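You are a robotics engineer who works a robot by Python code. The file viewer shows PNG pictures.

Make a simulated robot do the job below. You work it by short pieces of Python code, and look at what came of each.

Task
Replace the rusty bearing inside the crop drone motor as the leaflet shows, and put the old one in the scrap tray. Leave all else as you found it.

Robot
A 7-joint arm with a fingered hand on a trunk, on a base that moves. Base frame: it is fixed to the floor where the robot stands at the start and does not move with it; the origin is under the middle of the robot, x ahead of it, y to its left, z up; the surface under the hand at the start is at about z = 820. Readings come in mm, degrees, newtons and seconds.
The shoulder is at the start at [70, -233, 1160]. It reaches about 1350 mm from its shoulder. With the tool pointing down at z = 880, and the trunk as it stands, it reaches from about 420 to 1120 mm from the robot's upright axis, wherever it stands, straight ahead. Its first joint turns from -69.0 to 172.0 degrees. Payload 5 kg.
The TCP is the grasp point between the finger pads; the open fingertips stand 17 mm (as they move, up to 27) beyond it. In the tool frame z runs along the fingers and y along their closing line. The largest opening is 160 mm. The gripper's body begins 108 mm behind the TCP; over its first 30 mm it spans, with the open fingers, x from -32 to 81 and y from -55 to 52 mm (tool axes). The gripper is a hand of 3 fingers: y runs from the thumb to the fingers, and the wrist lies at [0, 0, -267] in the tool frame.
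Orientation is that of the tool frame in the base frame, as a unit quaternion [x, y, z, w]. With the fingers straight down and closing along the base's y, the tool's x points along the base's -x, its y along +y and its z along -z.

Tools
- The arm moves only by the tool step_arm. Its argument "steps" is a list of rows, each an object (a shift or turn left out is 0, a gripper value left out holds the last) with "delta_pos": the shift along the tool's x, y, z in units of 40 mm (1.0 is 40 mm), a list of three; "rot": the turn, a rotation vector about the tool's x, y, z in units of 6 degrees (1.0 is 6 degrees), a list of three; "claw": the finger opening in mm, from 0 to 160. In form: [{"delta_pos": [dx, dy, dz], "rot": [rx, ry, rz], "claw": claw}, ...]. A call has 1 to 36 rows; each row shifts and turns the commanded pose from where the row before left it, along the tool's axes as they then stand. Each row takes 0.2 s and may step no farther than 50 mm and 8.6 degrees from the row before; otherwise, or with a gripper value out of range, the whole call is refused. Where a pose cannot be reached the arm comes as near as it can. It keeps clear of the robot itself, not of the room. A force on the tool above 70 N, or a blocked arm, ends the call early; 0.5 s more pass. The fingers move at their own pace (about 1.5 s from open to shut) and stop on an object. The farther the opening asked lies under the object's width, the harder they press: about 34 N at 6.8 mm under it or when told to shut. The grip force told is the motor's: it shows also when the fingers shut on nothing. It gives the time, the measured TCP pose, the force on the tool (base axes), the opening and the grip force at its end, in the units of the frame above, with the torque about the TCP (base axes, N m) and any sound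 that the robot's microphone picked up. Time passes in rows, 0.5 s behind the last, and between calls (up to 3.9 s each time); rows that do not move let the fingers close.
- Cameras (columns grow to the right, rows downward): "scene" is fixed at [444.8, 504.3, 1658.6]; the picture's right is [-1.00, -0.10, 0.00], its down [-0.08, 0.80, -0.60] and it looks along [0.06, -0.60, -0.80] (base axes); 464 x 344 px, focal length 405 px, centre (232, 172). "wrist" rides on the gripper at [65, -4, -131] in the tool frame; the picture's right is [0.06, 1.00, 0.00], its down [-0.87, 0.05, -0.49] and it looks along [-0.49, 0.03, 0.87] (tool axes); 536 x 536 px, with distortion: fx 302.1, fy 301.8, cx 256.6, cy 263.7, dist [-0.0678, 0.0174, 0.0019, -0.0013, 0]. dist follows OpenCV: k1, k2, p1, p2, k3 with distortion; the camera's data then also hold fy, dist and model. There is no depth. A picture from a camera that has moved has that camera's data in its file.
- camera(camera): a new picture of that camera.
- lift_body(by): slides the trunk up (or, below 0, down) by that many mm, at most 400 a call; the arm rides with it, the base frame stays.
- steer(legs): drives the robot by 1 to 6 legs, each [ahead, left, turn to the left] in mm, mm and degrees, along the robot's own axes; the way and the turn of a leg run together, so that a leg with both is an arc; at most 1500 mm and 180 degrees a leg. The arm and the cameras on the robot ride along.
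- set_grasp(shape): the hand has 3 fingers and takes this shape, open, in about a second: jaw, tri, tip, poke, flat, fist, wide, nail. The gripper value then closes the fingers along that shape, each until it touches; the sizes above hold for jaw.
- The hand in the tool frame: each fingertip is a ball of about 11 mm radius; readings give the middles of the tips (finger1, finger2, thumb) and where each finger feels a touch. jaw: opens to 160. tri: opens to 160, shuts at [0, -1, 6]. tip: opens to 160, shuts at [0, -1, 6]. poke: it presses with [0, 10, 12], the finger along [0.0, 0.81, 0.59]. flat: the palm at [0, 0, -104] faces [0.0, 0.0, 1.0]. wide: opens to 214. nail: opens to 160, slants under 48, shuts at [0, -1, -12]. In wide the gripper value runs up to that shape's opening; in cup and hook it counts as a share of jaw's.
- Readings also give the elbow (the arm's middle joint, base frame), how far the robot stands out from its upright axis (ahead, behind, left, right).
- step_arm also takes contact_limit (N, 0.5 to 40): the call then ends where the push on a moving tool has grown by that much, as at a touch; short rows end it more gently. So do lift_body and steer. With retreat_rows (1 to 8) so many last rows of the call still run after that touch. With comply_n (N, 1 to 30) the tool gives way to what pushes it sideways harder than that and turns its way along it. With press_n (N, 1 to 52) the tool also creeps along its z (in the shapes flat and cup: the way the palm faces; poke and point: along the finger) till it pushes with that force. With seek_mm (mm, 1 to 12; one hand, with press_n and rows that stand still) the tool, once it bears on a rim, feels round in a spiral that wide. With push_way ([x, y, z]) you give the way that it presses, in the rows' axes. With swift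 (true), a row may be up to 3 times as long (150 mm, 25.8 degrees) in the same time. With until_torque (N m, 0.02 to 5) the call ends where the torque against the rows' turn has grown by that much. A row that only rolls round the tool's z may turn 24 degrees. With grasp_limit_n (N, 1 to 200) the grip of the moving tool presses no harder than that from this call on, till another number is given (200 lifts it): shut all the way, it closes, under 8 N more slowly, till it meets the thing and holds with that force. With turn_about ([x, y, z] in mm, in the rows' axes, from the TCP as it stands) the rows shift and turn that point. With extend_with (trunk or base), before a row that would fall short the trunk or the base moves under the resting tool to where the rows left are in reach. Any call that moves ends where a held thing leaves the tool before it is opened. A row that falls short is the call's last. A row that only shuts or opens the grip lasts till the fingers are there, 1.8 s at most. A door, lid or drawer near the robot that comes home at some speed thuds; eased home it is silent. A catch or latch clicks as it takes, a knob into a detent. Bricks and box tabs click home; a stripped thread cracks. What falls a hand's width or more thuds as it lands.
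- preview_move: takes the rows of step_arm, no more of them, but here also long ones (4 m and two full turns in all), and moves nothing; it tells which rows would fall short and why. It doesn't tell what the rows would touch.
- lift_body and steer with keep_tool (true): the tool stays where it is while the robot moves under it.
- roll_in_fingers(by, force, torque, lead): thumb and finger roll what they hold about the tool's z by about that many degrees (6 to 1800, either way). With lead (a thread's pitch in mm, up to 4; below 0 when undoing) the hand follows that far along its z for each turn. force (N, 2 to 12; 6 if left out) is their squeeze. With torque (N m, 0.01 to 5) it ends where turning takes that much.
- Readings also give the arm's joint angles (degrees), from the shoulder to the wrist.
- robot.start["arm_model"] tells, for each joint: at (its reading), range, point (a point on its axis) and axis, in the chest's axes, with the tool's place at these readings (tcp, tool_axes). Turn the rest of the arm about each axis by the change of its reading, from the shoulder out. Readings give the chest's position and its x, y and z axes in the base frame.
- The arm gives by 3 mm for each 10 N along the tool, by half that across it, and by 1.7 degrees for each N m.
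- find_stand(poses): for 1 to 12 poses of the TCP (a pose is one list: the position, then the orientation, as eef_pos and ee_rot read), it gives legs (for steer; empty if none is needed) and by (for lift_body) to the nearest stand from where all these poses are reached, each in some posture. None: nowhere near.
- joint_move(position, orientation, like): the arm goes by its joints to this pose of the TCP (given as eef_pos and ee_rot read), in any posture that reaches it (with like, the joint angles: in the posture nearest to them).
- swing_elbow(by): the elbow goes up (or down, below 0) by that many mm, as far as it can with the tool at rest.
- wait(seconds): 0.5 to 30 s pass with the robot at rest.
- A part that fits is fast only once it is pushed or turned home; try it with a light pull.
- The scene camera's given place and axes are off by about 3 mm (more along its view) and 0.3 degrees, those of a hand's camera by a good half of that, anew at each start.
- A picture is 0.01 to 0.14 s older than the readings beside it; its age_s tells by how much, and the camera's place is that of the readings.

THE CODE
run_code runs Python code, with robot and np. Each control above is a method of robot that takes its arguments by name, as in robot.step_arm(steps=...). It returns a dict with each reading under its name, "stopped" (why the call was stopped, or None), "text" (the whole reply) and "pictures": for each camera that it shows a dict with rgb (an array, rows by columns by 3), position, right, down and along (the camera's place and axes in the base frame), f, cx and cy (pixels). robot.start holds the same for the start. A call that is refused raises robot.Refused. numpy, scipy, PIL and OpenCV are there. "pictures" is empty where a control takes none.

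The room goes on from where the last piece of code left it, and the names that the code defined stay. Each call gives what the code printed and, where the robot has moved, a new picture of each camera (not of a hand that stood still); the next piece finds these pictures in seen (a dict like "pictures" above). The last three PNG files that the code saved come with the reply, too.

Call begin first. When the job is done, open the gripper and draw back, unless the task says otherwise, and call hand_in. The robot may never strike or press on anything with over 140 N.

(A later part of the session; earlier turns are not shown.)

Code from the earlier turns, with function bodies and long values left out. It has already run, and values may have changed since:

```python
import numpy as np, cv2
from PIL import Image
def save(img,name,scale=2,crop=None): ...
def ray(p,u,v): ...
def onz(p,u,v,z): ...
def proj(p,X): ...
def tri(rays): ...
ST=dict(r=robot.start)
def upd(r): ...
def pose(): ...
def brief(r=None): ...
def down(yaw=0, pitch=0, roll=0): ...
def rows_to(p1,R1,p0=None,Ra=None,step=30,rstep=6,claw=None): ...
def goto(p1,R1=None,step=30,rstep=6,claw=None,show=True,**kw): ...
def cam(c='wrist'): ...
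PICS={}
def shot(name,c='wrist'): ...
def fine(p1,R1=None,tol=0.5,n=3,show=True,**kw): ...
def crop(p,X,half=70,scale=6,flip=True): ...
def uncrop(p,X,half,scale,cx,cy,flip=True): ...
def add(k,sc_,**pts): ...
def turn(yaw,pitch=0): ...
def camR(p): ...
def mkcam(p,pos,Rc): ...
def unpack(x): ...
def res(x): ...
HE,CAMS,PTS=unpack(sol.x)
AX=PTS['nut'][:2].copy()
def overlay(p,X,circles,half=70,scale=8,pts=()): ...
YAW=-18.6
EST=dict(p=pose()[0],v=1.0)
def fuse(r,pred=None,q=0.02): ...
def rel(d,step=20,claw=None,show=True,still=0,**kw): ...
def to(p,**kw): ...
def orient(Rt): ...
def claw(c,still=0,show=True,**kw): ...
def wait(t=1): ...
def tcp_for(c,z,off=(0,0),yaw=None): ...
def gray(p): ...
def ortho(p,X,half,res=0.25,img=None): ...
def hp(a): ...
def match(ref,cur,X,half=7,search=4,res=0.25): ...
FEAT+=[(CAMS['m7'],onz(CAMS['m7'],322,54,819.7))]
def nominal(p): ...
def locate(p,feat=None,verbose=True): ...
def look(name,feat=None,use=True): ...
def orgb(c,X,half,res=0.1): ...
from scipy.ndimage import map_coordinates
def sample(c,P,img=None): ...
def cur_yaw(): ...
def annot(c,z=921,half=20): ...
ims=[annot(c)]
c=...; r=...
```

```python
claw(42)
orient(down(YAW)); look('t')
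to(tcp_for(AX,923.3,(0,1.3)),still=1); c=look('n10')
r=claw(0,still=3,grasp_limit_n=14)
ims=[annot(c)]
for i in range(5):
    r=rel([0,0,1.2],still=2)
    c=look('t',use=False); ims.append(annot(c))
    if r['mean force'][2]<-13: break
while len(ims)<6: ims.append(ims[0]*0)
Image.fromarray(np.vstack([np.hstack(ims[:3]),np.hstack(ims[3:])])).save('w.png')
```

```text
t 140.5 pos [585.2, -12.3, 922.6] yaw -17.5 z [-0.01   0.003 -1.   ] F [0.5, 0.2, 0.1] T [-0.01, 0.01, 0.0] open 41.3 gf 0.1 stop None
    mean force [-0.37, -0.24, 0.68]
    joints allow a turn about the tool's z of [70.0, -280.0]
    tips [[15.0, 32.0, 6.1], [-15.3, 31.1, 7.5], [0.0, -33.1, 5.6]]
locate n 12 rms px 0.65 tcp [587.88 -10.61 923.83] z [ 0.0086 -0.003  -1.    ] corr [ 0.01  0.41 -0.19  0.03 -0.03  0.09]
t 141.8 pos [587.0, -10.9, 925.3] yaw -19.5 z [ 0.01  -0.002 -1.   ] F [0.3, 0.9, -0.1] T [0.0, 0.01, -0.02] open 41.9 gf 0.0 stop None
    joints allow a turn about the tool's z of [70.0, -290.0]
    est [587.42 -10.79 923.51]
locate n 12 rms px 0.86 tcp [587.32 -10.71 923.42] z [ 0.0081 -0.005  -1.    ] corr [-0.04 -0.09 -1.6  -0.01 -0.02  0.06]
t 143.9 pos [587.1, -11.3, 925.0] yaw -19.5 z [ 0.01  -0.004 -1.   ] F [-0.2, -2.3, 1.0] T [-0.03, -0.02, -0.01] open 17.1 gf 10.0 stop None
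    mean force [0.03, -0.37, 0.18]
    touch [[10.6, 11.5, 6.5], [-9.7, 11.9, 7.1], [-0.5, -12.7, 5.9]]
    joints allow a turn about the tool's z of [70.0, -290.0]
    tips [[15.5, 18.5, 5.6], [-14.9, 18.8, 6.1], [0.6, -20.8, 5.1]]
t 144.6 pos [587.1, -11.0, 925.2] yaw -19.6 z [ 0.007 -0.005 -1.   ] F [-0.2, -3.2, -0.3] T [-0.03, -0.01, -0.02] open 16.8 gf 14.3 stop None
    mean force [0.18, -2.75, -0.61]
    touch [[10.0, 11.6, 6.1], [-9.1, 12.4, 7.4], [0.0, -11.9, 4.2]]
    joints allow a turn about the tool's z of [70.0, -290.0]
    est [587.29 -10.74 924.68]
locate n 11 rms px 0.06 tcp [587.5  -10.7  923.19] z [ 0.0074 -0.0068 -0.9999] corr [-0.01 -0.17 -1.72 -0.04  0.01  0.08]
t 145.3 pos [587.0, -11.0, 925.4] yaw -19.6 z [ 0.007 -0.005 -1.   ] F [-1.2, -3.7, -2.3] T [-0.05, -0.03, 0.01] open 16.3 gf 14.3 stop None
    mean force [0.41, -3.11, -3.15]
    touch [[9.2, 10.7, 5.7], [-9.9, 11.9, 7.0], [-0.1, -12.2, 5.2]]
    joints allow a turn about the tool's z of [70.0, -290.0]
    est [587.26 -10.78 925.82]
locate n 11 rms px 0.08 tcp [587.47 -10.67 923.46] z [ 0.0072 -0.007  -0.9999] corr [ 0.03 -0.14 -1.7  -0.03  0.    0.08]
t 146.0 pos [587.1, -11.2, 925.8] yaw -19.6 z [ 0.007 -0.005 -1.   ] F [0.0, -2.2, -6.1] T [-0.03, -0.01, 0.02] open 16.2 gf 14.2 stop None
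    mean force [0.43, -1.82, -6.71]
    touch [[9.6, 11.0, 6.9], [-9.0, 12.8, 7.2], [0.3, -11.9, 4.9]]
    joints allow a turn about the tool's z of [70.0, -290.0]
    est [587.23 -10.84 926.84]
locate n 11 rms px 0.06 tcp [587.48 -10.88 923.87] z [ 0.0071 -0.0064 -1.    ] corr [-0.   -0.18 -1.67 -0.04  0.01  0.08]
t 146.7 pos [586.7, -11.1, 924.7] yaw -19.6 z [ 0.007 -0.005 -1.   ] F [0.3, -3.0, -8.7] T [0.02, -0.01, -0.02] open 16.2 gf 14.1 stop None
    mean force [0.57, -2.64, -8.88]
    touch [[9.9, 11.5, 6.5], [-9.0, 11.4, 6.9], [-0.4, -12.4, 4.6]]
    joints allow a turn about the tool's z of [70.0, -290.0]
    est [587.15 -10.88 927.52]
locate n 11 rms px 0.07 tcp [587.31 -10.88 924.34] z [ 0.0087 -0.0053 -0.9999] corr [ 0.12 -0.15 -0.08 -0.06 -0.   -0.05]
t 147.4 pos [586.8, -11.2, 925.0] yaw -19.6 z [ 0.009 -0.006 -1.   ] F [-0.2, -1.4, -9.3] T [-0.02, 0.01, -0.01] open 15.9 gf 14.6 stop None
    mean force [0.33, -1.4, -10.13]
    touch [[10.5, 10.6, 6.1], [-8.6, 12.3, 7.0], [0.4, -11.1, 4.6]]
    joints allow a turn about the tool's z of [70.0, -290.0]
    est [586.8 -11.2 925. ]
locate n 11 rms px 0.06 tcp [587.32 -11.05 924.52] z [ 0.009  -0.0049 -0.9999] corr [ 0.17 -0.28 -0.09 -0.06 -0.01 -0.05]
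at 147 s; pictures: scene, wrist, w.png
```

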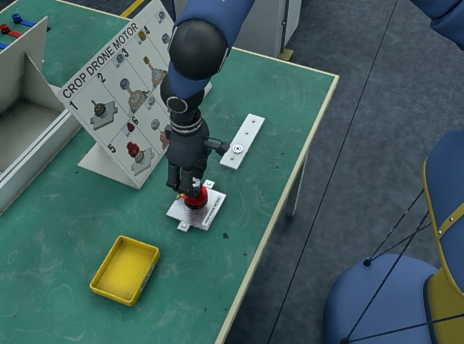

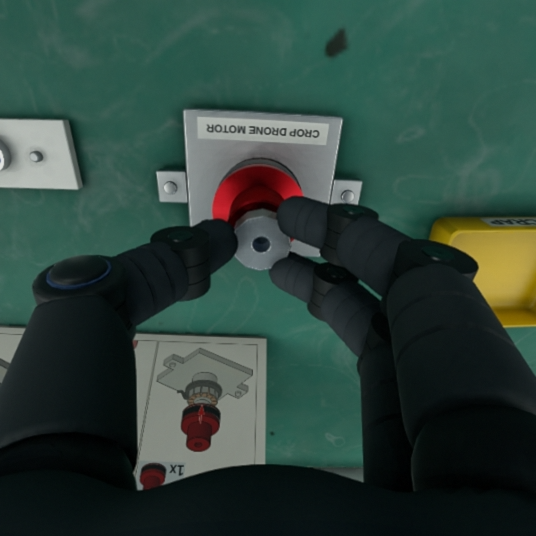

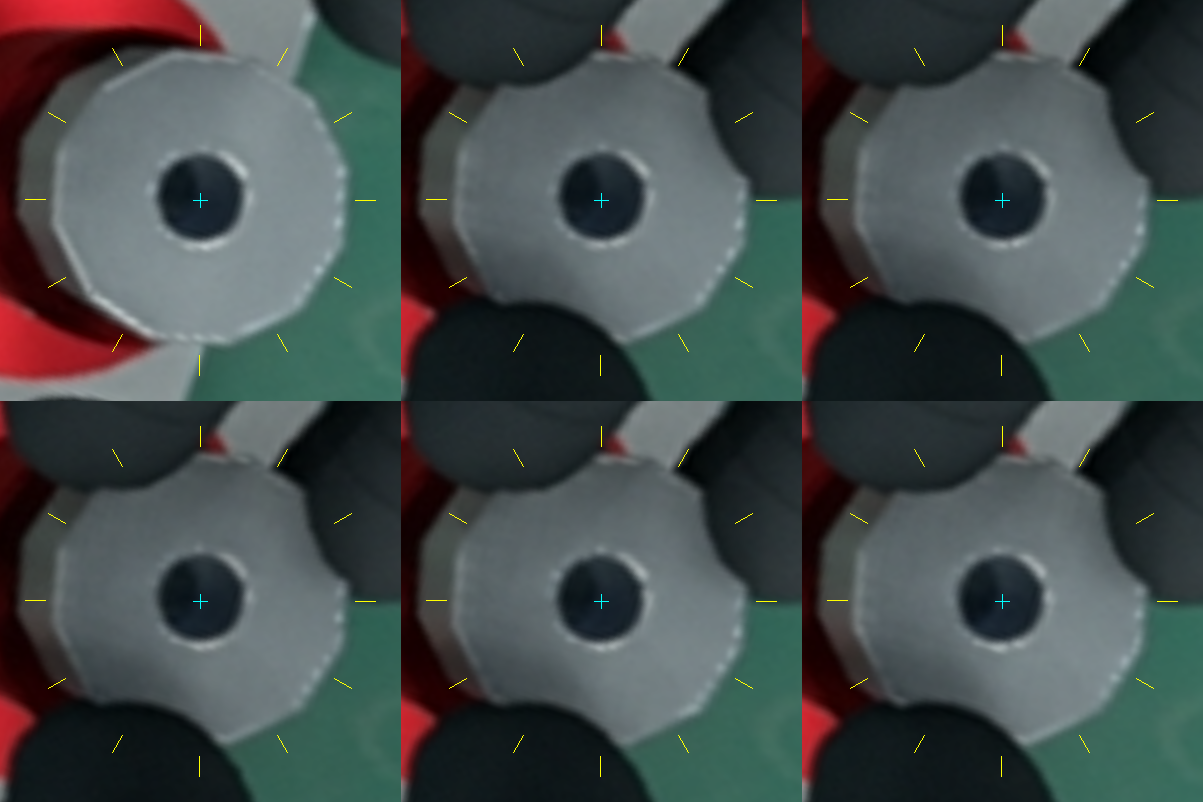

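```python
r=rel([0,0,-4.5],still=2)
claw(42)
orient(down(YAW)); look('t')
to(tcp_for(AX,924,(0,1.0)),still=1); c=look('n11')
ims=[annot(c)]
r=claw(0,still=5,grasp_limit_n=28)
c=look('t',use=False); ims.append(annot(c))
for i in range(4):
    r=upd(robot.step_arm(steps=[dict(rot=[0,0,-5/6])]*2,turn_about=[0.2,1.0,0],until_torque=0.9)); brief(r); print(r['fingertips'])
    c=look('t',use=False); ims.append(annot(c))
    if r['stopped']: break
while len(ims)<6: ims.append(ims[0]*0)
Image.fromarray(np.vstack([np.hstack(ims[:3]),np.hstack(ims[3:])])).save('w.png')
```

```text
t 148.1 pos [586.8, -11.1, 924.2] yaw -19.6 z [ 0.009 -0.006 -1.   ] F [-0.1, -3.0, -3.0] T [-0.01, 0.0, 0.02] open 15.9 gf 14.0 stop None
    mean force [-0.17, -3.34, -2.96]
    touch [[9.5, 10.8, 5.0], [-9.6, 12.3, 6.6], [0.2, -11.9, 5.4]]
    joints allow a turn about the tool's z of [70.0, -290.0]
    est [586.8 -11.1 924.2]
t 150.2 pos [587.0, -11.2, 923.5] yaw -19.6 z [ 0.008 -0.003 -1.   ] F [0.1, 0.9, 0.6] T [0.0, 0.0, 0.02] open 42.3 gf 0.0 stop None
    mean force [0.32, -0.55, -0.22]
    joints allow a turn about the tool's z of [70.0, -290.0]
    tips [[15.3, 31.2, 6.0], [-15.4, 30.6, 5.8], [0.0, -32.5, 4.9]]
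locate n 12 rms px 0.84 tcp [588.27 -10.97 924.57] z [-0.0011 -0.0031 -1.    ] corr [-0.08  0.25  0.34  0.04 -0.04  0.  ]
t 151.2 pos [587.0, -11.3, 924.3] yaw -18.6 z [-0.    -0.002 -1.   ] F [0.7, 1.0, -0.7] T [0.0, -0.03, 0.01] open 42.1 gf 0.1 stop None
    joints allow a turn about the tool's z of [70.0, -280.0]
    est [587.51 -10.58 924.03]
locate n 11 rms px 0.06 tcp [587.1  -11.02 924.02] z [-0.0013 -0.0043 -1.    ] corr [ 0.32 -0.09 -0.01 -0.03 -0.04  0.04]
t 153.6 pos [586.5, -11.5, 923.7] yaw -18.6 z [-0.002  0.    -1.   ] F [0.4, -1.4, -0.2] T [0.08, 0.0, 0.02] open 19.4 gf 19.5 stop None
    mean force [0.15, -0.42, 0.09]
    touch [[10.0, 12.4, 6.9], [-9.4, 11.8, 6.4], [0.0, -12.4, 3.5]]
    joints allow a turn about the tool's z of [70.0, -280.0]
    tips [[14.7, 16.9, 5.8], [-14.6, 17.3, 5.9], [-0.2, -20.9, 3.8]]
locate n 11 rms px 0.07 tcp [586.89 -10.85 923.36] z [-0.0015 -0.0016 -1.    ] corr [ 0.22  0.47 -0.79  0.03 -0.02  0.06]
t 154.6 pos [587.2, -11.5, 923.8] yaw -8.6 z [-0.006  0.002 -1.   ] F [0.0, -2.0, 0.3] T [0.01, -0.02, 0.02] open 18.0 gf 28.3 stop None
    touch [[9.8, 12.6, 4.7], [-10.5, 10.5, 6.4], [2.3, -12.3, 4.1]]
    joints allow a turn about the tool's z of [80.0, -270.0]
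[[14.2, 15.7, 4.3], [-15.2, 17.4, 5.0], [0.4, -20.2, 3.8]]
locate n 10 rms px 0.08 tcp [586.97 -11.39 923.29] z [-0.004   0.0016 -1.    ] corr [-0.35 -0.01 -0.29  0.03  0.09  0.03]
t 155.4 pos [588.2, -12.2, 923.9] yaw 0.8 z [ 0.002  0.004 -1.   ] F [3.4, -3.9, 0.0] T [-0.07, 0.0, -0.18] open 17.5 gf 28.3 stop None
    touch [[9.0, 11.7, 5.3], [-10.4, 9.4, 4.6], [-0.6, -10.6, 4.2]]
    joints allow a turn about the tool's z of [90.0, -260.0]
[[14.2, 15.7, 4.3], [-15.2, 14.7, 5.4], [0.4, -20.2, 3.8]]
locate n 10 rms px 0.13 tcp [588.14 -11.33 922.77] z [ 7.0e-04  5.7e-03 -1.0e+00] corr [ 0.15  0.1  -1.13  0.04  0.   -0.08]
t 156.3 pos [588.5, -10.6, 923.2] yaw 10.7 z [-0.002  0.004 -1.   ] F [5.2, -3.0, 0.0] T [0.01, 0.01, -0.27] open 17.3 gf 28.3 stop None
    touch [[10.2, 10.4, 4.4], [-10.2, 9.3, 5.0], [-0.3, -11.5, 4.2]]
    joints allow a turn about the tool's z of [100.0, -250.0]
[[14.2, 15.7, 4.3], [-15.3, 14.0, 5.3], [0.4, -20.2, 3.8]]
locate n 11 rms px 0.20 tcp [588.83 -10.92 922.8 ] z [-0.0013  0.0025 -1.    ] corr [ 0.02 -0.6  -0.65  0.02  0.07 -0.04]
t 157.0 pos [588.6, -10.2, 923.4] yaw 20.7 z [-0.     0.002 -1.   ] F [5.0, -4.0, -0.3] T [-0.02, -0.01, -0.18] open 17.2 gf 27.7 stop None
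    touch [[10.1, 11.1, 4.9], [-10.1, 8.5, 5.1], [-0.4, -11.1, 4.2]]
    joints allow a turn about the tool's z of [110.0, -240.0]
[[14.2, 15.7, 4.3], [-15.3, 14.0, 5.3], [0.4, -20.2, 3.8]]
locate n 11 rms px 0.22 tcp [589.18 -10.61 922.97] z [-1.0e-04  2.1e-03 -1.0e+00] corr [ 0.31 -0.18 -0.37  0.07  0.03 -0.11]
at 157 s; pictures: scene, wrist, w.png
```

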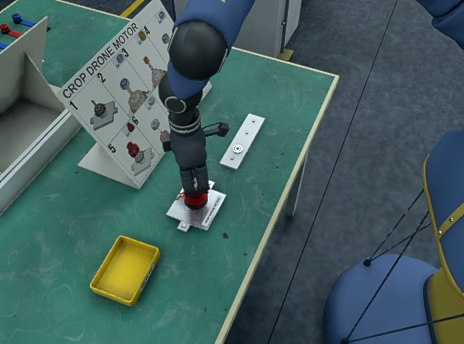

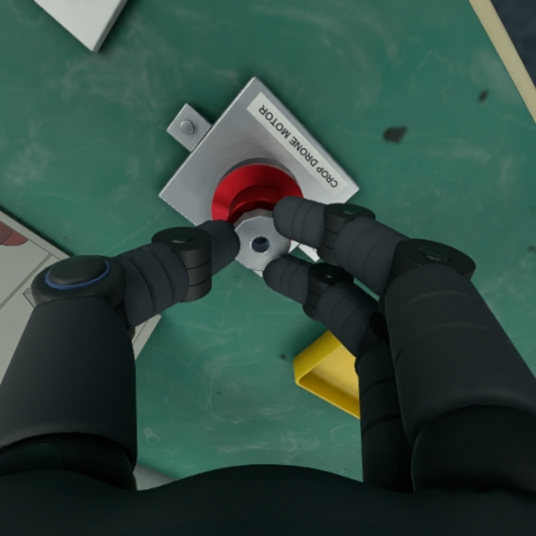

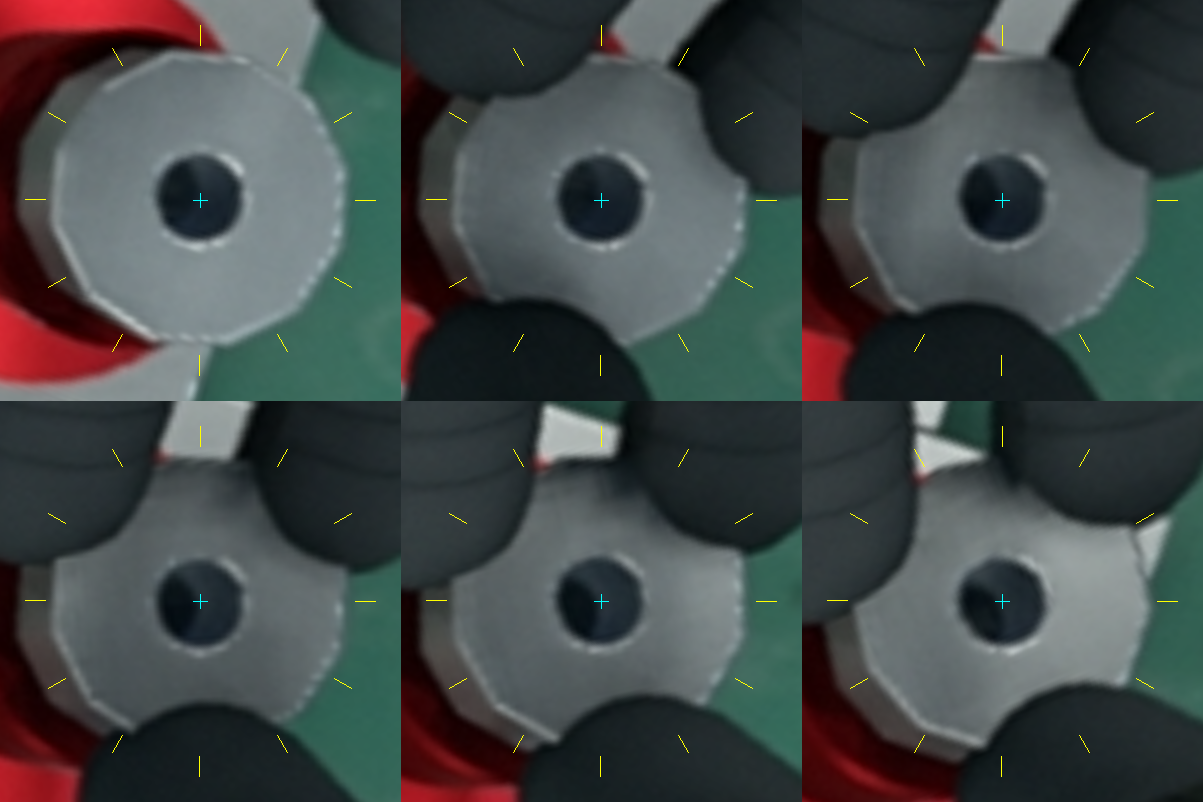

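```python
ims=[]
for i in range(6):
    r=upd(robot.step_arm(steps=[dict(rot=[0,0,-5/6])]*2,turn_about=[0.2,1.0,0],until_torque=0.9)); brief(r); print(r['fingertips'])
    c=look('t',use=False); ims.append(annot(c))
    if r['stopped']: break
while len(ims)<6: ims.append(ims[0]*0)
Image.fromarray(np.vstack([np.hstack(ims[:3]),np.hstack(ims[3:])])).save('w.png')
```

```text
t 157.8 pos [588.8, -10.1, 923.4] yaw 31.3 z [-0.001  0.004 -1.   ] F [4.1, -1.3, 0.0] T [0.0, -0.02, -0.02] open 17.2 gf 27.7 stop None
    touch [[10.0, 11.5, 5.6], [-9.6, 8.7, 5.1], [0.4, -12.1, 4.1]]
    joints allow a turn about the tool's z of [120.0, -230.0]
[[14.2, 15.7, 4.3], [-15.3, 14.0, 5.3], [0.4, -20.2, 3.8]]
locate n 11 rms px 0.97 tcp [589.23 -10.57 922.91] z [ 7.0e-04  3.4e-03 -1.0e+00] corr [ 0.24 -0.11 -0.61  0.06 -0.02  0.  ]
t 158.5 pos [589.5, -11.0, 924.0] yaw 41.3 z [ 0.     0.004 -1.   ] F [4.4, -4.2, 0.0] T [-0.06, -0.01, -0.06] open 17.2 gf 27.6 stop None
    touch [[9.7, 10.7, 4.9], [-10.9, 6.5, 5.2], [-0.6, -12.1, 4.4]]
    joints allow a turn about the tool's z of [130.0, -220.0]
[[14.2, 15.7, 4.3], [-15.3, 14.0, 5.3], [0.4, -20.2, 3.8]]
locate n 9 rms px 0.24 tcp [589.48 -10.34 923.16] z [ 4.0e-04  5.9e-03 -1.0e+00] corr [ 0.35 -0.46 -0.87  0.06 -0.03 -0.1 ]
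t 159.2 pos [589.6, -10.8, 924.0] yaw 51.1 z [-0.001 -0.003 -1.   ] F [4.5, -1.6, 0.1] T [0.04, -0.04, -0.06] open 17.2 gf 27.9 stop None
    touch [[9.5, 10.7, 4.2], [-9.2, 9.3, 5.0], [0.0, -10.9, 4.2]]
    joints allow a turn about the tool's z of [140.0, -210.0]
[[14.2, 15.7, 4.3], [-15.3, 14.0, 5.3], [0.4, -20.2, 3.8]]
locate n 7 rms px 0.25 tcp [589.67 -10.22 922.96] z [-0.0012  0.0015 -1.    ] corr [ 0.15 -0.36 -0.56  0.05  0.05 -0.05]
t 159.9 pos [589.6, -10.5, 924.1] yaw 61.1 z [-0.001  0.002 -1.   ] F [5.2, -1.7, -0.1] T [-0.01, -0.02, -0.05] open 17.2 gf 28.2 stop None
    touch [[9.8, 11.4, 4.1], [-9.6, 9.3, 4.8], [0.1, -10.7, 4.3]]
    joints allow a turn about the tool's z of [150.0, -200.0]
[[14.2, 15.7, 4.3], [-15.3, 14.0, 5.3], [0.4, -20.2, 3.8]]
locate n 6 rms px 0.17 tcp [589.69  -9.72 922.41] z [-0.0013  0.0014 -1.    ] corr [-0.1   0.42 -1.35  0.02  0.02 -0.01]
t 160.8 pos [588.6, -10.5, 924.3] yaw 71.4 z [-0.002  0.003 -1.   ] F [4.9, -2.7, -1.3] T [-0.01, 0.0, -0.02] open 17.2 gf 28.0 stop None
    touch [[10.4, 10.6, 5.4], [-10.3, 8.6, 5.0], [0.0, -10.6, 3.7]]
    joints allow a turn about the tool's z of [160.0, -190.0]
[[14.2, 15.7, 4.3], [-15.3, 14.0, 5.3], [0.4, -20.2, 3.8]]
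locate n 6 rms px 0.96 tcp [589.5   -9.43 922.85] z [-9.0e-04  5.9e-03 -1.0e+00] corr [ 0.36 -0.18 -0.98  0.03 -0.11  0.1 ]
t 161.4 pos [588.5, -10.2, 924.4] yaw 81.0 z [-0.002 -0.001 -1.   ] F [4.7, 0.3, 0.6] T [-0.01, -0.02, -0.03] open 17.2 gf 28.7 stop None
    touch [[10.7, 11.3, 4.3], [-10.2, 8.9, 4.7], [-0.4, -10.4, 3.9]]
    joints allow a turn about the tool's z of [170.0, -180.0]
[[14.2, 15.7, 4.3], [-15.3, 14.0, 5.3], [0.4, -20.2, 3.8]]
locate n 6 rms px 0.23 tcp [589.59  -9.22 922.75] z [-3.e-04  4.e-04 -1.e+00] corr [-0.08  0.3  -1.31  0.12 -0.02 -0.01]
at 161 s; pictures: scene, wrist, w.png
```

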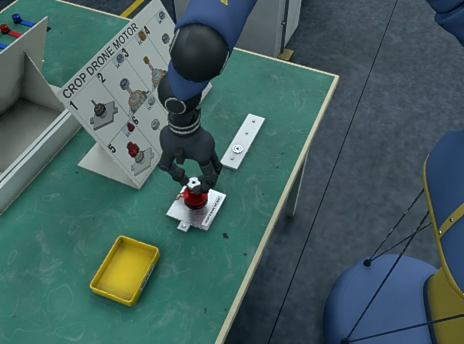

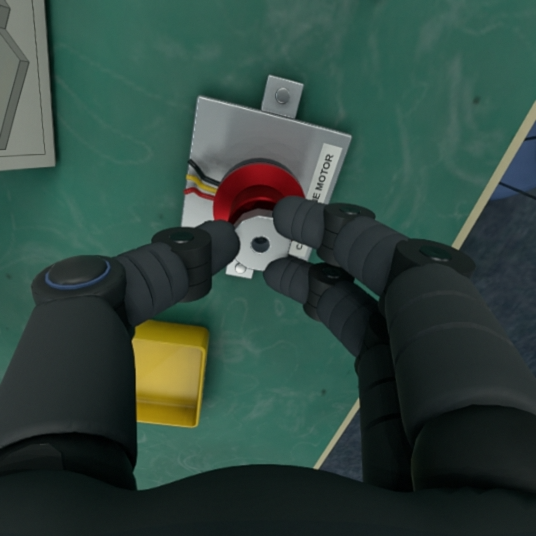

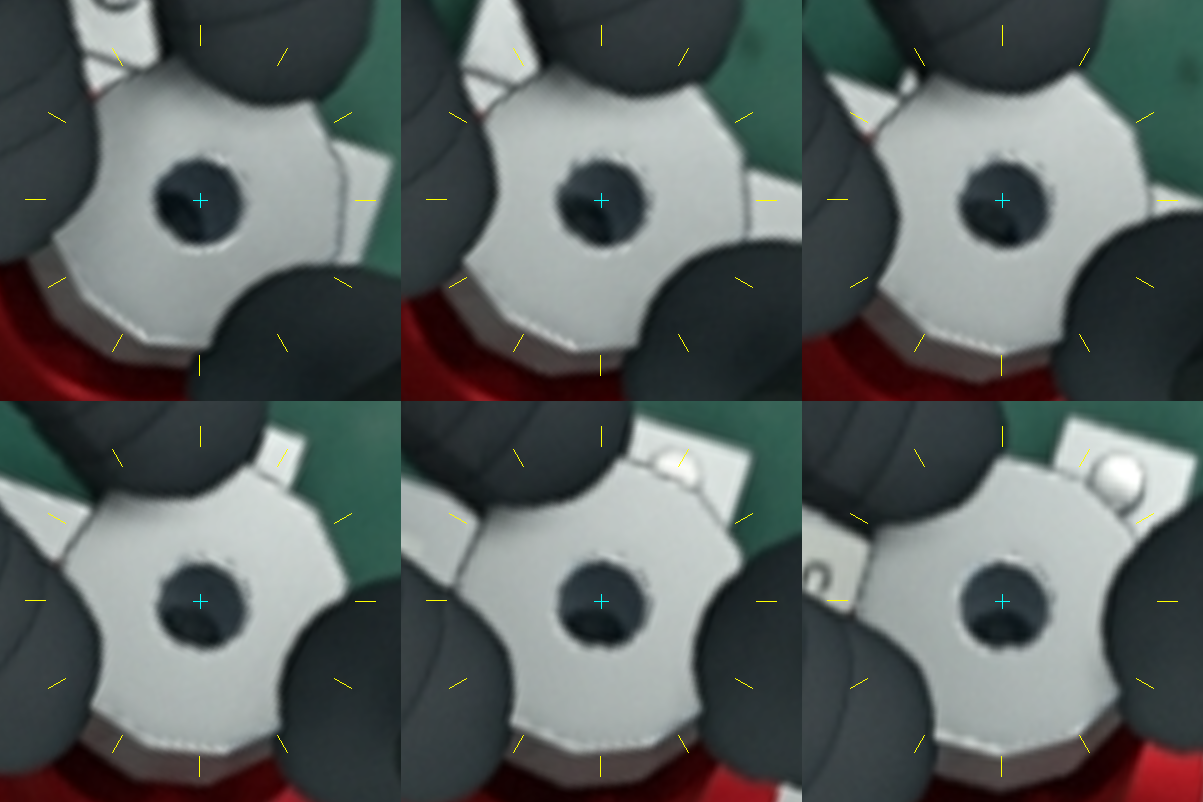

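```python
def spin(deg,dz=0,rate=20,about=(0,1.3,0),still=0,**kw):
    # deg>0: anticlockwise from above; dz>0: up
    n=int(max(1,np.ceil(abs(deg)/rate)))
    row=dict(rot=[0,0,-deg/n/6])
    if dz: row['delta_pos']=[0,0,-dz/n/40]
    y0=cur_yaw(); Ra=pose()[1]
    r=upd(robot.step_arm(steps=[row]*n+[{}]*still,turn_about=list(about),**kw))
    Rb=pose()[1]
    fuse(r,EST['p']+Ra.apply(about)-Rb.apply(about)+[0,0,dz],0.3)
    return r
claw(42)
r=spin(-100,rate=8); brief(r)
orient(down(cur_yaw())); look('t')
to(tcp_for(AX,923.8,(0,1.3),yaw=cur_yaw()),still=1); c=look('n12')
r=claw(0,still=4,grasp_limit_n=10)
TURNED=77
for i in range(3):
    r=spin(72,dz=0.25,rate=8,still=2,until_torque=0.5); brief(r); TURNED+=72
    if r['stopped']: break
c=look('t',use=False)
Image.fromarray(np.hstack([annot(CAMS['n12']),annot(c)])).save('w.png')
```

```text
t 163.4 pos [588.3, -10.3, 924.0] yaw 81.1 z [-0.001  0.002 -1.   ] F [-0.8, 0.2, 0.4] T [0.01, 0.01, -0.01] open 41.9 gf 0.1 stop None
    mean force [0.67, 0.11, 0.38]
    joints allow a turn about the tool's z of [170.0, -180.0]
    tips [[14.6, 31.3, 5.6], [-15.0, 32.5, 6.1], [0.1, -33.7, 5.7]]
t 166.5 pos [585.5, -11.2, 923.9] yaw -18.9 z [-0.004  0.003 -1.   ] F [0.0, 0.3, 0.0] T [0.0, 0.05, -0.01] open 42.4 gf 0.1 stop None
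    joints allow a turn about the tool's z of [70.0, -280.0]
locate n 11 rms px 0.07 tcp [586.12 -10.23 923.78] z [ 0.0063 -0.0033 -1.    ] corr [ 0.42 -0.06  0.29 -0.05 -0.06  0.08]
t 167.6 pos [587.0, -11.1, 924.0] yaw -18.8 z [ 0.008 -0.003 -1.   ] F [0.0, 0.8, -0.7] T [0.0, 0.02, -0.03] open 42.4 gf 0.1 stop None
    joints allow a turn about the tool's z of [70.0, -280.0]
    est [587.42 -10.81 923.82]
locate n 12 rms px 0.85 tcp [587.57 -10.21 923.73] z [ 0.0083 -0.0051 -1.    ] corr [ 0.78  0.14 -0.67  0.02 -0.14  0.04]
t 170.0 pos [586.9, -11.2, 923.5] yaw -18.8 z [ 0.008 -0.003 -1.   ] F [-0.5, -0.3, 0.2] T [-0.01, 0.01, 0.02] open 18.1 gf 7.6 stop None
    mean force [-0.16, 0.18, -0.01]
    touch [[8.1, 12.3, 6.6], [-10.6, 11.6, 10.9], [1.6, -11.4, 3.8]]
    joints allow a turn about the tool's z of [70.0, -280.0]
    tips [[14.8, 17.5, 5.3], [-15.4, 16.9, 5.7], [0.0, -22.3, 5.1]]
t 172.6 pos [588.5, -11.0, 924.2] yaw 53.3 z [ 0.    -0.004 -1.   ] F [-0.7, 0.4, -0.1] T [-0.01, 0.03, -0.02] open 14.3 gf 6.5 stop None
    mean force [-1.17, 0.55, -0.07]
    touch [[9.6, 14.3, 17.4], [-10.1, 9.7, 5.6], [0.0, -11.7, 5.6]]
    joints allow a turn about the tool's z of [140.0, -210.0]
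t 175.1 pos [588.7, -10.1, 924.2] yaw 125.5 z [ 0.001 -0.003 -1.   ] F [-0.2, -1.0, 0.8] T [-0.06, -0.02, 0.03] open 13.0 gf 9.5 stop None
    mean force [0.38, -1.15, 1.45]
    touch [[8.8, 13.9, 14.0], [-10.6, 9.1, 5.1], [0.0, -11.0, 4.0]]
    joints allow a turn about the tool's z of [210.0, -140.0]
t 177.6 pos [586.8, -8.8, 924.2] yaw -162.8 z [ 0.003 -0.006 -1.   ] F [-0.6, -0.9, 1.2] T [-0.04, -0.04, -0.02] open 12.9 gf 10.1 stop None
    mean force [-0.13, -0.03, 1.09]
    touch [[8.8, 15.1, 18.1], [-10.2, 9.0, 4.3], [-1.0, -10.8, 4.2]]
    joints allow a turn about the tool's z of [280.0, -70.0]
locate n 5 rms px 0.23 tcp [588.33  -7.38 923.93] z [ 0.0056 -0.0059 -1.    ] corr [ 0.25 -0.01 -0.04 -0.09 -0.09 -0.18]
at 178 s; pictures: scene, wrist, w.png
```

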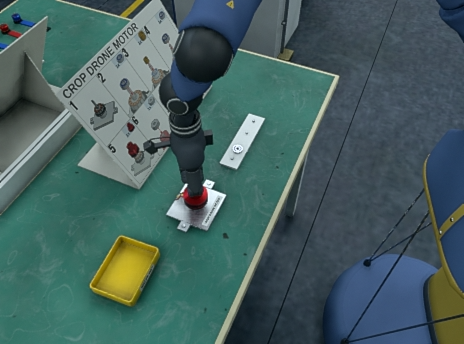

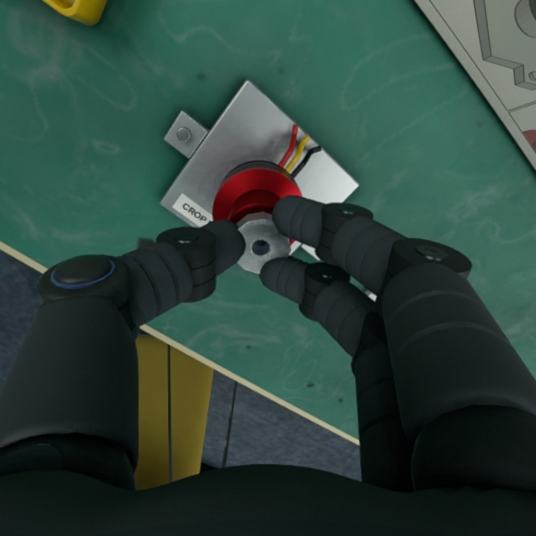

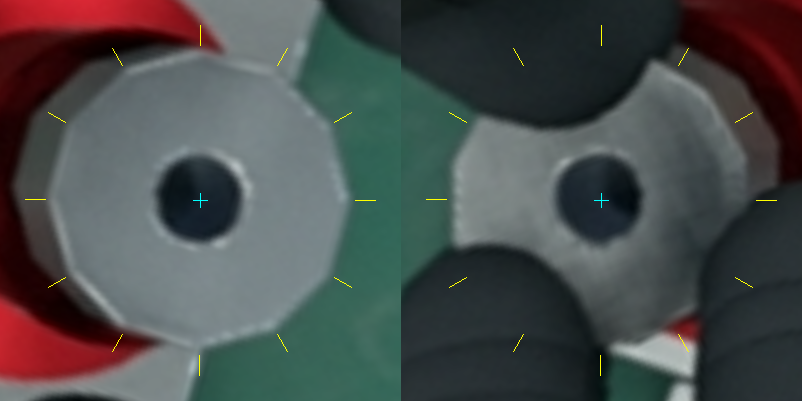

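```python
print(ST['r']['fingertips'])
r=rel([0,0,2],still=2)
r=rel([0,0,-1.5],still=1)
claw(48)
r=rel([0,0,25])
r=spin(-216,rate=20)
claw(100,show=False)
r=goto([565,0,950],down(YAW,20),show=False)
r=goto([560,0,935],down(YAW,50)); upd(robot.wait(seconds=0.5))
FEAT10=[(CAMS['m10'],X) for _,X in FEAT]
c=look('s1',FEAT10,use=False)
cs=[(*AX,921,15),(*AX,911,15),(*AX,906,18)]
Image.fromarray(np.hstack([overlay(cc,[*AX,912],cs,40,10) for cc in [CAMS['m10'],c]])).save('w.png')
```

```text
[[15.2, 16.9, 7.4], [-15.1, 12.0, 4.4], [-0.1, -18.7, 4.1]]
t 178.3 pos [586.8, -8.7, 924.7] yaw -162.8 z [ 0.003 -0.006 -1.   ] F [-0.1, 0.2, -3.9] T [-0.03, -0.05, -0.04] open 13.1 gf 10.1 stop None
    mean force [0.29, 0.63, -3.22]
    touch [[8.9, 13.7, 18.0], [-11.3, 9.1, 4.6], [-1.5, -10.6, 3.8]]
    joints allow a turn about the tool's z of [280.0, -70.0]
    est [586.96  -8.8  925.75]
t 178.8 pos [586.8, -8.7, 924.5] yaw -162.8 z [ 0.005 -0.003 -1.   ] F [1.1, 1.6, -0.6] T [-0.07, -0.06, -0.03] open 13.1 gf 9.9 stop None
    touch [[8.7, 13.8, 18.0], [-11.9, 9.5, 4.6], [-0.9, -10.7, 4.1]]
    joints allow a turn about the tool's z of [280.0, -70.0]
    est [586.91  -8.77 924.32]
t 180.0 pos [586.7, -8.8, 924.5] yaw -162.8 z [ 0.003 -0.004 -1.   ] F [0.4, -0.2, -0.4] T [0.0, -0.04, 0.0] open 47.2 gf 0.1 stop None
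    mean force [-0.19, 0.23, 0.0]
    joints allow a turn about the tool's z of [280.0, -70.0]
    tips [[15.0, 34.4, 6.5], [-14.7, 34.0, 5.5], [-0.5, -34.1, 5.1]]
t 180.8 pos [587.9, -8.6, 950.2] yaw -162.8 z [ 0.003 -0.004 -1.   ] F [-0.2, 0.7, 0.9] T [-0.03, -0.02, -0.04] open 47.3 gf 0.0 stop None
    joints allow a turn about the tool's z of [280.0, -70.0]
    est [587.17  -8.73 949.55]
t 187.1 pos [560.3, 1.2, 936.4] yaw -18.6 z [ 0.723 -0.246 -0.646] F [0.1, -0.3, 0.0] T [0.03, 0.03, -0.01] open 98.4 gf 0.1 stop None
    joints allow a turn about the tool's z of [20.0, -210.0]
locate n 13 rms px 0.10 tcp [5.6069e+02 5.7000e-01 9.3449e+02] z [ 0.7225 -0.243  -0.6472] corr [ 0.03 -1.6  -1.14 -0.09  0.06  0.31]
at 188 s; pictures: scene, wrist, w.png
```

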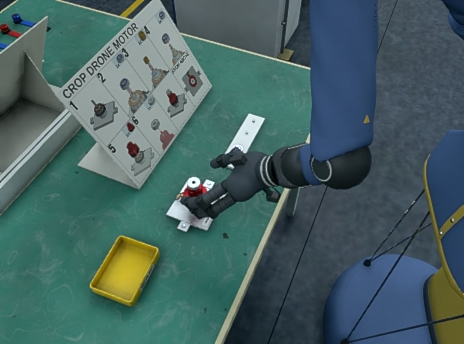

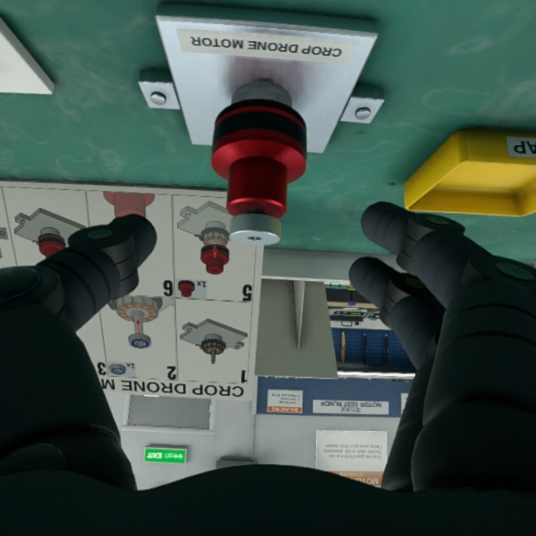

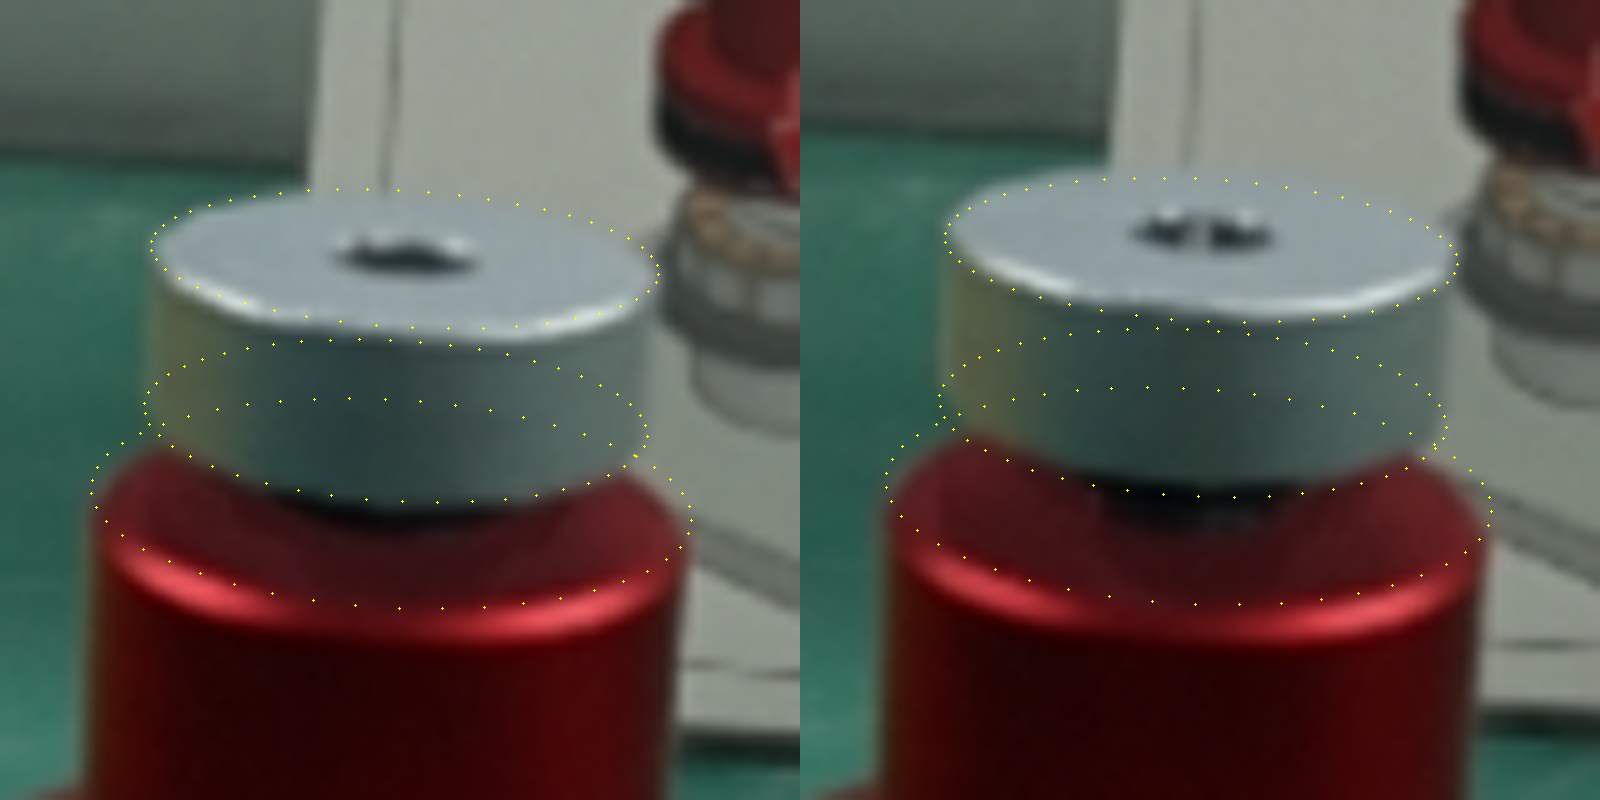

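```python
r=goto([570,-3,965],down(YAW,20),show=False)
r=goto([588,-10,950],down(YAW,0),show=False); fuse(r)
claw(44,show=False)
orient(down(-60)); 
FEATall={}
def best_feat():
    y=cur_yaw(); ref={'m7':-18.6,'m3':-60,'m4':30,'m5':71,'m6':120,'m8':161,'m9':205}
    k=min(ref,key=lambda k:abs((ref[k]-y+180)%360-180))
    return [(CAMS[k],X) for _,X in FEAT if (lambda uv:15<uv[0]<520 and 15<uv[1]<520)(proj(CAMS[k],X)[0])]
def mf(r): return np.array(r.get('mean force',r['contact_force']))
NZ=922.0
def stroke_undo(deg=280,pitch=1.3):
    global NZ,TURNED
    look('t',best_feat())
    to(tcp_for(AX,NZ+2.7,(0,1.3),yaw=cur_yaw()),still=1,show=False); c0=look('t0',best_feat())
    r=claw(0,still=4,grasp_limit_n=8)
    for i in range(4):
        r=spin(deg/4,dz=pitch*deg/4/360,rate=8,still=2,until_torque=0.5); brief(r); TURNED+=deg/4; NZ+=pitch*deg/4/360
        if r['stopped']: break
    c1=look('t1',best_feat())
    r=rel([0,0,2],still=3); c2=look('t2',best_feat())
    free=mf(r)[2]>-1.5
    return free,[annot(c0,NZ-pitch*deg/360),annot(c1,NZ),annot(c2,NZ)]
free,ims=stroke_undo(); print(free,TURNED,NZ)
Image.fromarray(np.hstack(ims)).save('w.png')
```

```text
locate n 12 rms px 0.06 tcp [590.16  -9.34 949.63] z [-6.0e-04 -2.9e-03 -1.0e+00] corr [ 1.12  0.13 -0.26  0.04 -0.06 -0.09]
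locate n 11 rms px 0.07 tcp [586.54 -10.68 923.56] z [-0.0024 -0.0049 -1.    ] corr [ 0.66  0.25 -0.83  0.09 -0.03 -0.13]
t 196.1 pos [585.6, -12.3, 923.8] yaw -60.0 z [-0.001 -0.006 -1.   ] F [-0.8, -0.4, 0.2] T [0.01, 0.0, -0.05] open 16.8 gf 6.5 stop None
    mean force [-0.08, 0.14, 0.2]
    touch [[10.0, 11.6, 7.6], [-8.8, 12.0, 6.0], [0.2, -13.5, 4.7]]
    joints allow a turn about the tool's z of [30.0, -330.0]
    tips [[14.8, 19.6, 7.2], [-15.0, 19.9, 6.2], [0.5, -22.3, 4.8]]
t 198.5 pos [587.5, -13.1, 924.4] yaw 10.4 z [ 0.002  0.002 -1.   ] F [-4.0, -0.6, 0.0] T [0.02, 0.02, -0.03] open 13.3 gf 8.0 stop None
    mean force [-3.48, -0.35, 0.03]
    touch [[9.0, 13.9, 15.5], [-10.8, 9.7, 4.1], [-0.2, -11.4, 4.1]]
    joints allow a turn about the tool's z of [100.0, -260.0]
t 200.8 pos [587.5, -10.1, 924.8] yaw 80.2 z [ 0.003 -0.    -1.   ] F [-0.2, -4.0, 1.1] T [-0.05, 0.05, -0.02] open 13.2 gf 8.3 stop None
    mean force [0.49, -2.84, 1.83]
    touch [[9.3, 14.2, 15.1], [-10.2, 9.2, 4.6], [-0.3, -11.5, 4.4]]
    joints allow a turn about the tool's z of [170.0, -190.0]
t 203.5 pos [588.3, -8.1, 925.6] yaw 150.2 z [-0.003 -0.003 -1.   ] F [1.1, -0.2, 1.7] T [-0.04, 0.02, -0.04] open 12.4 gf 6.1 stop None
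    mean force [1.24, -0.01, 0.67]
    touch [[8.9, 13.2, 13.5], [-10.3, 10.0, 5.6], [0.3, -10.6, 5.0]]
    joints allow a turn about the tool's z of [240.0, -120.0]
t 205.8 pos [586.9, -7.9, 924.9] yaw -139.8 z [-0.001 -0.003 -1.   ] F [-1.4, 0.6, 0.9] T [-0.01, -0.02, -0.02] open 13.8 gf 5.4 stop None
    mean force [-1.13, 0.03, 0.8]
    touch [[8.9, 11.7, 6.7], [-9.5, 10.3, 5.2], [-0.2, -11.0, 4.7]]
    joints allow a turn about the tool's z of [310.0, -50.0]
locate n 8 rms px 0.09 tcp [587.19  -7.59 924.72] z [-6.e-04 -1.e-03 -1.e+00] corr [ 0.4  -0.47 -0.16 -0.03 -0.09 -0.13]
t 206.8 pos [586.4, -8.0, 926.4] yaw -139.9 z [ 0.001 -0.002 -1.   ] F [-0.3, 0.6, -2.8] T [0.0, 0.0, -0.04] open 12.6 gf 8.0 stop None
    mean force [-0.34, 0.75, -3.69]
    touch [[9.1, 11.6, 6.7], [-10.0, 9.6, 5.9], [-0.1, -11.2, 4.1]]
    joints allow a turn about the tool's z of [310.0, -50.0]
    est [587.11  -7.63 926.69]
locate n 8 rms px 0.09 tcp [587.06  -7.62 925.75] z [-6.e-04  2.e-04 -1.e+00] corr [ 0.28 -0.72 -0.3  -0.07 -0.06 -0.1 ]
False 573.0 923.011111111111
at 207 s; pictures: scene, wrist, w.png
```

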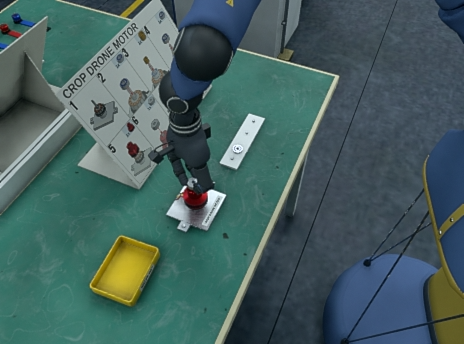

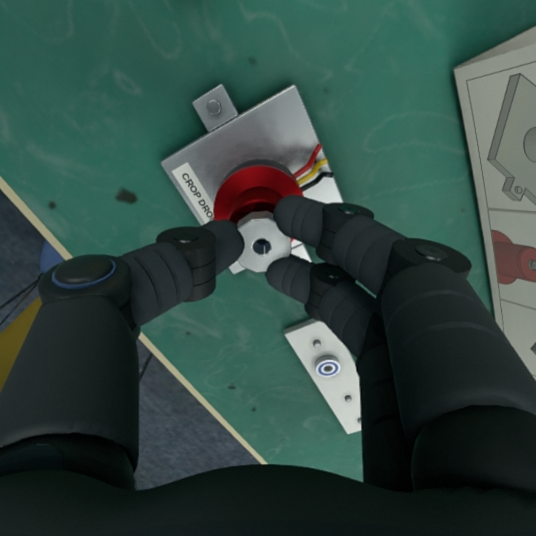

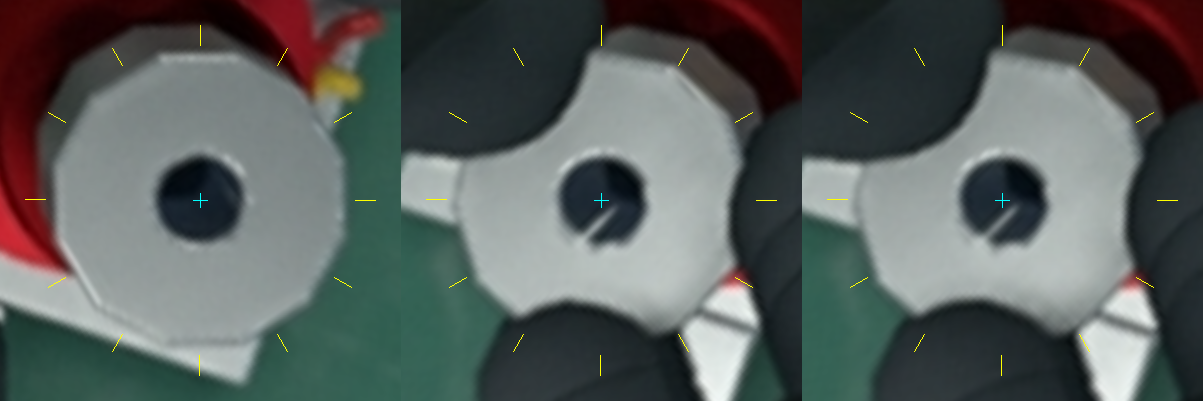

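```python
def rewind(deg=-280):
    claw(44,show=False)
    spin(deg,rate=20,about=(0,0,0))
    orient(down(-60))
allims=[]
for k in range(2):
    rel([0,0,-1.5],show=False)
    rewind()
    free,ims=stroke_undo(); print('FREE',free,TURNED,NZ); allims.append(np.hstack(ims))
    if free: break
Image.fromarray(np.vstack(allims)).save('w.png')
```

```text
locate n 11 rms px 0.08 tcp [587.06  -8.12 924.87] z [-1.6e-03 -7.0e-04 -1.0e+00] corr [ 0.33 -0.25 -0.04 -0.   -0.03 -0.23]
locate n 11 rms px 0.06 tcp [586.09 -10.02 925.48] z [-2.e-03  7.e-04 -1.e+00] corr [ 0.61  0.11 -0.09  0.03 -0.07 -0.11]
t 215.2 pos [586.5, -10.4, 925.0] yaw -59.7 z [-0.002  0.001 -1.   ] F [0.6, 0.8, -1.1] T [-0.01, -0.04, 0.02] open 17.3 gf 5.3 stop None
    mean force [0.63, 0.45, 0.1]
    touch [[8.7, 13.2, 5.8], [-9.8, 9.8, 6.8], [2.4, -12.0, 4.7]]
    joints allow a turn about the tool's z of [30.0, -330.0]
    tips [[15.3, 17.7, 5.9], [-14.8, 16.1, 7.4], [0.3, -22.6, 4.0]]
t 217.5 pos [587.8, -10.5, 926.0] yaw 10.0 z [-0.002  0.002 -1.   ] F [0.2, -0.3, 0.1] T [-0.01, 0.01, -0.04] open 16.5 gf 7.7 stop None
    mean force [1.51, -0.5, 0.44]
    touch [[9.7, 10.5, 5.8], [-9.8, 9.2, 6.2], [-0.2, -12.0, 4.2]]
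    joints allow a turn about the tool's z of [100.0, -260.0]
t 219.8 pos [588.8, -10.0, 925.5] yaw 80.2 z [ 0.004 -0.002 -1.   ] F [-0.5, 1.5, 0.8] T [0.01, 0.02, 0.0] open 16.3 gf 8.5 stop None
    mean force [-0.03, 1.06, 1.23]
    touch [[9.0, 11.5, 6.2], [-10.4, 10.2, 7.4], [0.5, -10.7, 3.8]]
    joints allow a turn about the tool's z of [170.0, -190.0]
t 222.2 pos [588.1, -8.3, 925.7] yaw 150.2 z [ 0.001 -0.002 -1.   ] F [-0.2, 1.5, 1.6] T [0.02, 0.0, -0.07] open 16.4 gf 8.6 stop None
    mean force [0.06, 1.47, 1.2]
    touch [[8.9, 10.8, 6.8], [-8.6, 10.1, 6.9], [0.3, -10.9, 4.2]]
    joints allow a turn about the tool's z of [240.0, -120.0]
t 224.5 pos [587.0, -9.6, 926.2] yaw -139.9 z [-0.003  0.001 -1.   ] F [-0.8, -0.5, 1.2] T [-0.04, -0.02, -0.02] open 15.5 gf 8.3 stop None
    mean force [-1.37, -0.51, 2.24]
    touch [[8.7, 10.7, 5.8], [-9.3, 9.9, 7.2], [-0.5, -11.2, 3.8]]
    joints allow a turn about the tool's z of [310.0, -50.0]
locate n 8 rms px 0.07 tcp [586.86  -8.51 926.32] z [-2.4e-03  9.0e-04 -1.0e+00] corr [-0.19 -0.11  0.19 -0.03  0.07 -0.05]
t 225.8 pos [585.5, -9.6, 927.9] yaw -140.1 z [-0.003  0.001 -1.   ] F [0.5, 1.0, -2.8] T [-0.01, -0.05, 0.0] open 16.3 gf 7.4 stop None
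    mean force [0.22, 0.14, -1.92]
    touch [[8.4, 11.1, 5.8], [-9.0, 10.6, 7.0], [0.7, -10.8, 3.7]]
    joints allow a turn about the tool's z of [310.0, -50.0]
    est [586.71  -8.63 928.28]
locate n 8 rms px 0.07 tcp [586.61  -8.5  927.27] z [-2.e-04 -5.e-04 -1.e+00] corr [ 0.37  0.09 -0.54  0.04 -0.06 -0.03]
FREE False 853.0 924.0222222222219
locate n 11 rms px 0.08 tcp [586.22  -7.94 926.77] z [-0.005  -0.0029 -1.    ] corr [ 0.43 -0.37 -0.19  0.02 -0.02 -0.05]
locate n 11 rms px 0.08 tcp [587.26 -10.13 926.59] z [-4.3e-03 -6.0e-04 -1.0e+00] corr [ 0.26  0.31 -0.65  0.08 -0.01 -0.13]
t 234.3 pos [587.2, -11.3, 925.9] yaw -59.5 z [-0.005 -0.001 -1.   ] F [0.0, 1.7, -0.1] T [0.02, 0.03, 0.03] open 16.7 gf 5.6 stop None
    mean force [0.22, 0.04, 0.2]
    touch [[7.5, 12.0, 6.3], [-10.0, 9.3, 5.5], [2.4, -11.5, 5.1]]
    joints allow a turn about the tool's z of [30.0, -330.0]
    tips [[14.8, 16.6, 6.2], [-14.7, 16.5, 5.7], [-0.1, -21.2, 5.6]]
t 236.6 pos [588.1, -11.2, 925.5] yaw 10.1 z [-0.008 -0.001 -1.   ] F [1.1, -0.2, 0.8] T [0.0, 0.03, -0.04] open 17.3 gf 5.7 stop None
    mean force [1.34, 0.29, 0.57]
    touch [[9.8, 11.1, 6.5], [-10.3, 9.7, 4.9], [1.3, -10.8, 4.8]]
    joints allow a turn about the tool's z of [100.0, -260.0]
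t 239.3 pos [589.7, -9.4, 926.6] yaw 80.5 z [-0.004 -0.001 -1.   ] F [-2.5, 1.4, -0.7] T [0.01, 0.01, -0.03] open 16.6 gf 7.2 stop None
    mean force [-1.53, 1.58, -0.18]
    touch [[8.7, 11.2, 5.6], [-8.7, 9.8, 6.3], [-0.1, -11.0, 4.8]]
    joints allow a turn about the tool's z of [170.0, -190.0]
t 241.6 pos [588.8, -8.1, 926.8] yaw 150.5 z [-0.004  0.001 -1.   ] F [-4.5, 1.2, 0.1] T [-0.02, 0.02, -0.01] open 17.4 gf 7.9 stop None
    mean force [-4.44, 1.35, -0.54]
    touch [[8.4, 10.1, 6.0], [-10.2, 10.0, 5.9], [-0.4, -12.3, 4.7]]
    joints allow a turn about the tool's z of [240.0, -120.0]
t 243.9 pos [587.8, -9.4, 926.6] yaw -139.4 z [-0.005 -0.004 -1.   ] F [-3.0, -0.6, 0.4] T [-0.01, 0.0, -0.04] open 17.4 gf 8.3 stop None
    mean force [-2.85, -0.91, 0.91]
    touch [[9.4, 9.2, 6.5], [-8.7, 9.2, 6.0], [0.0, -11.7, 5.0]]
    joints allow a turn about the tool's z of [310.0, -50.0]
locate n 8 rms px 0.08 tcp [588.03  -9.07 926.3 ] z [-0.0066 -0.0038 -1.    ] corr [ 0.51 -0.64  0.07 -0.06 -0.06 -0.01]
t 244.8 pos [586.4, -9.2, 927.0] yaw -139.7 z [-0.005 -0.004 -1.   ] F [-3.2, -2.5, -2.4] T [-0.03, 0.02, -0.03] open 16.7 gf 8.3 stop None
    mean force [-1.67, -1.87, -3.02]
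    touch [[8.9, 10.1, 5.9], [-8.8, 9.9, 5.5], [-0.2, -12.1, 5.1]]
    joints allow a turn about the tool's z of [310.0, -50.0]
    est [587.85  -9.08 928.16]
locate n 8 rms px 0.07 tcp [587.47  -8.72 927.02] z [-0.0044 -0.0035 -1.    ] corr [ 0.47 -0.47 -0.04 -0.05 -0.05 -0.08]
FREE False 1133.0 925.0333333333328
at 245 s; pictures: scene, wrist, w.png
```

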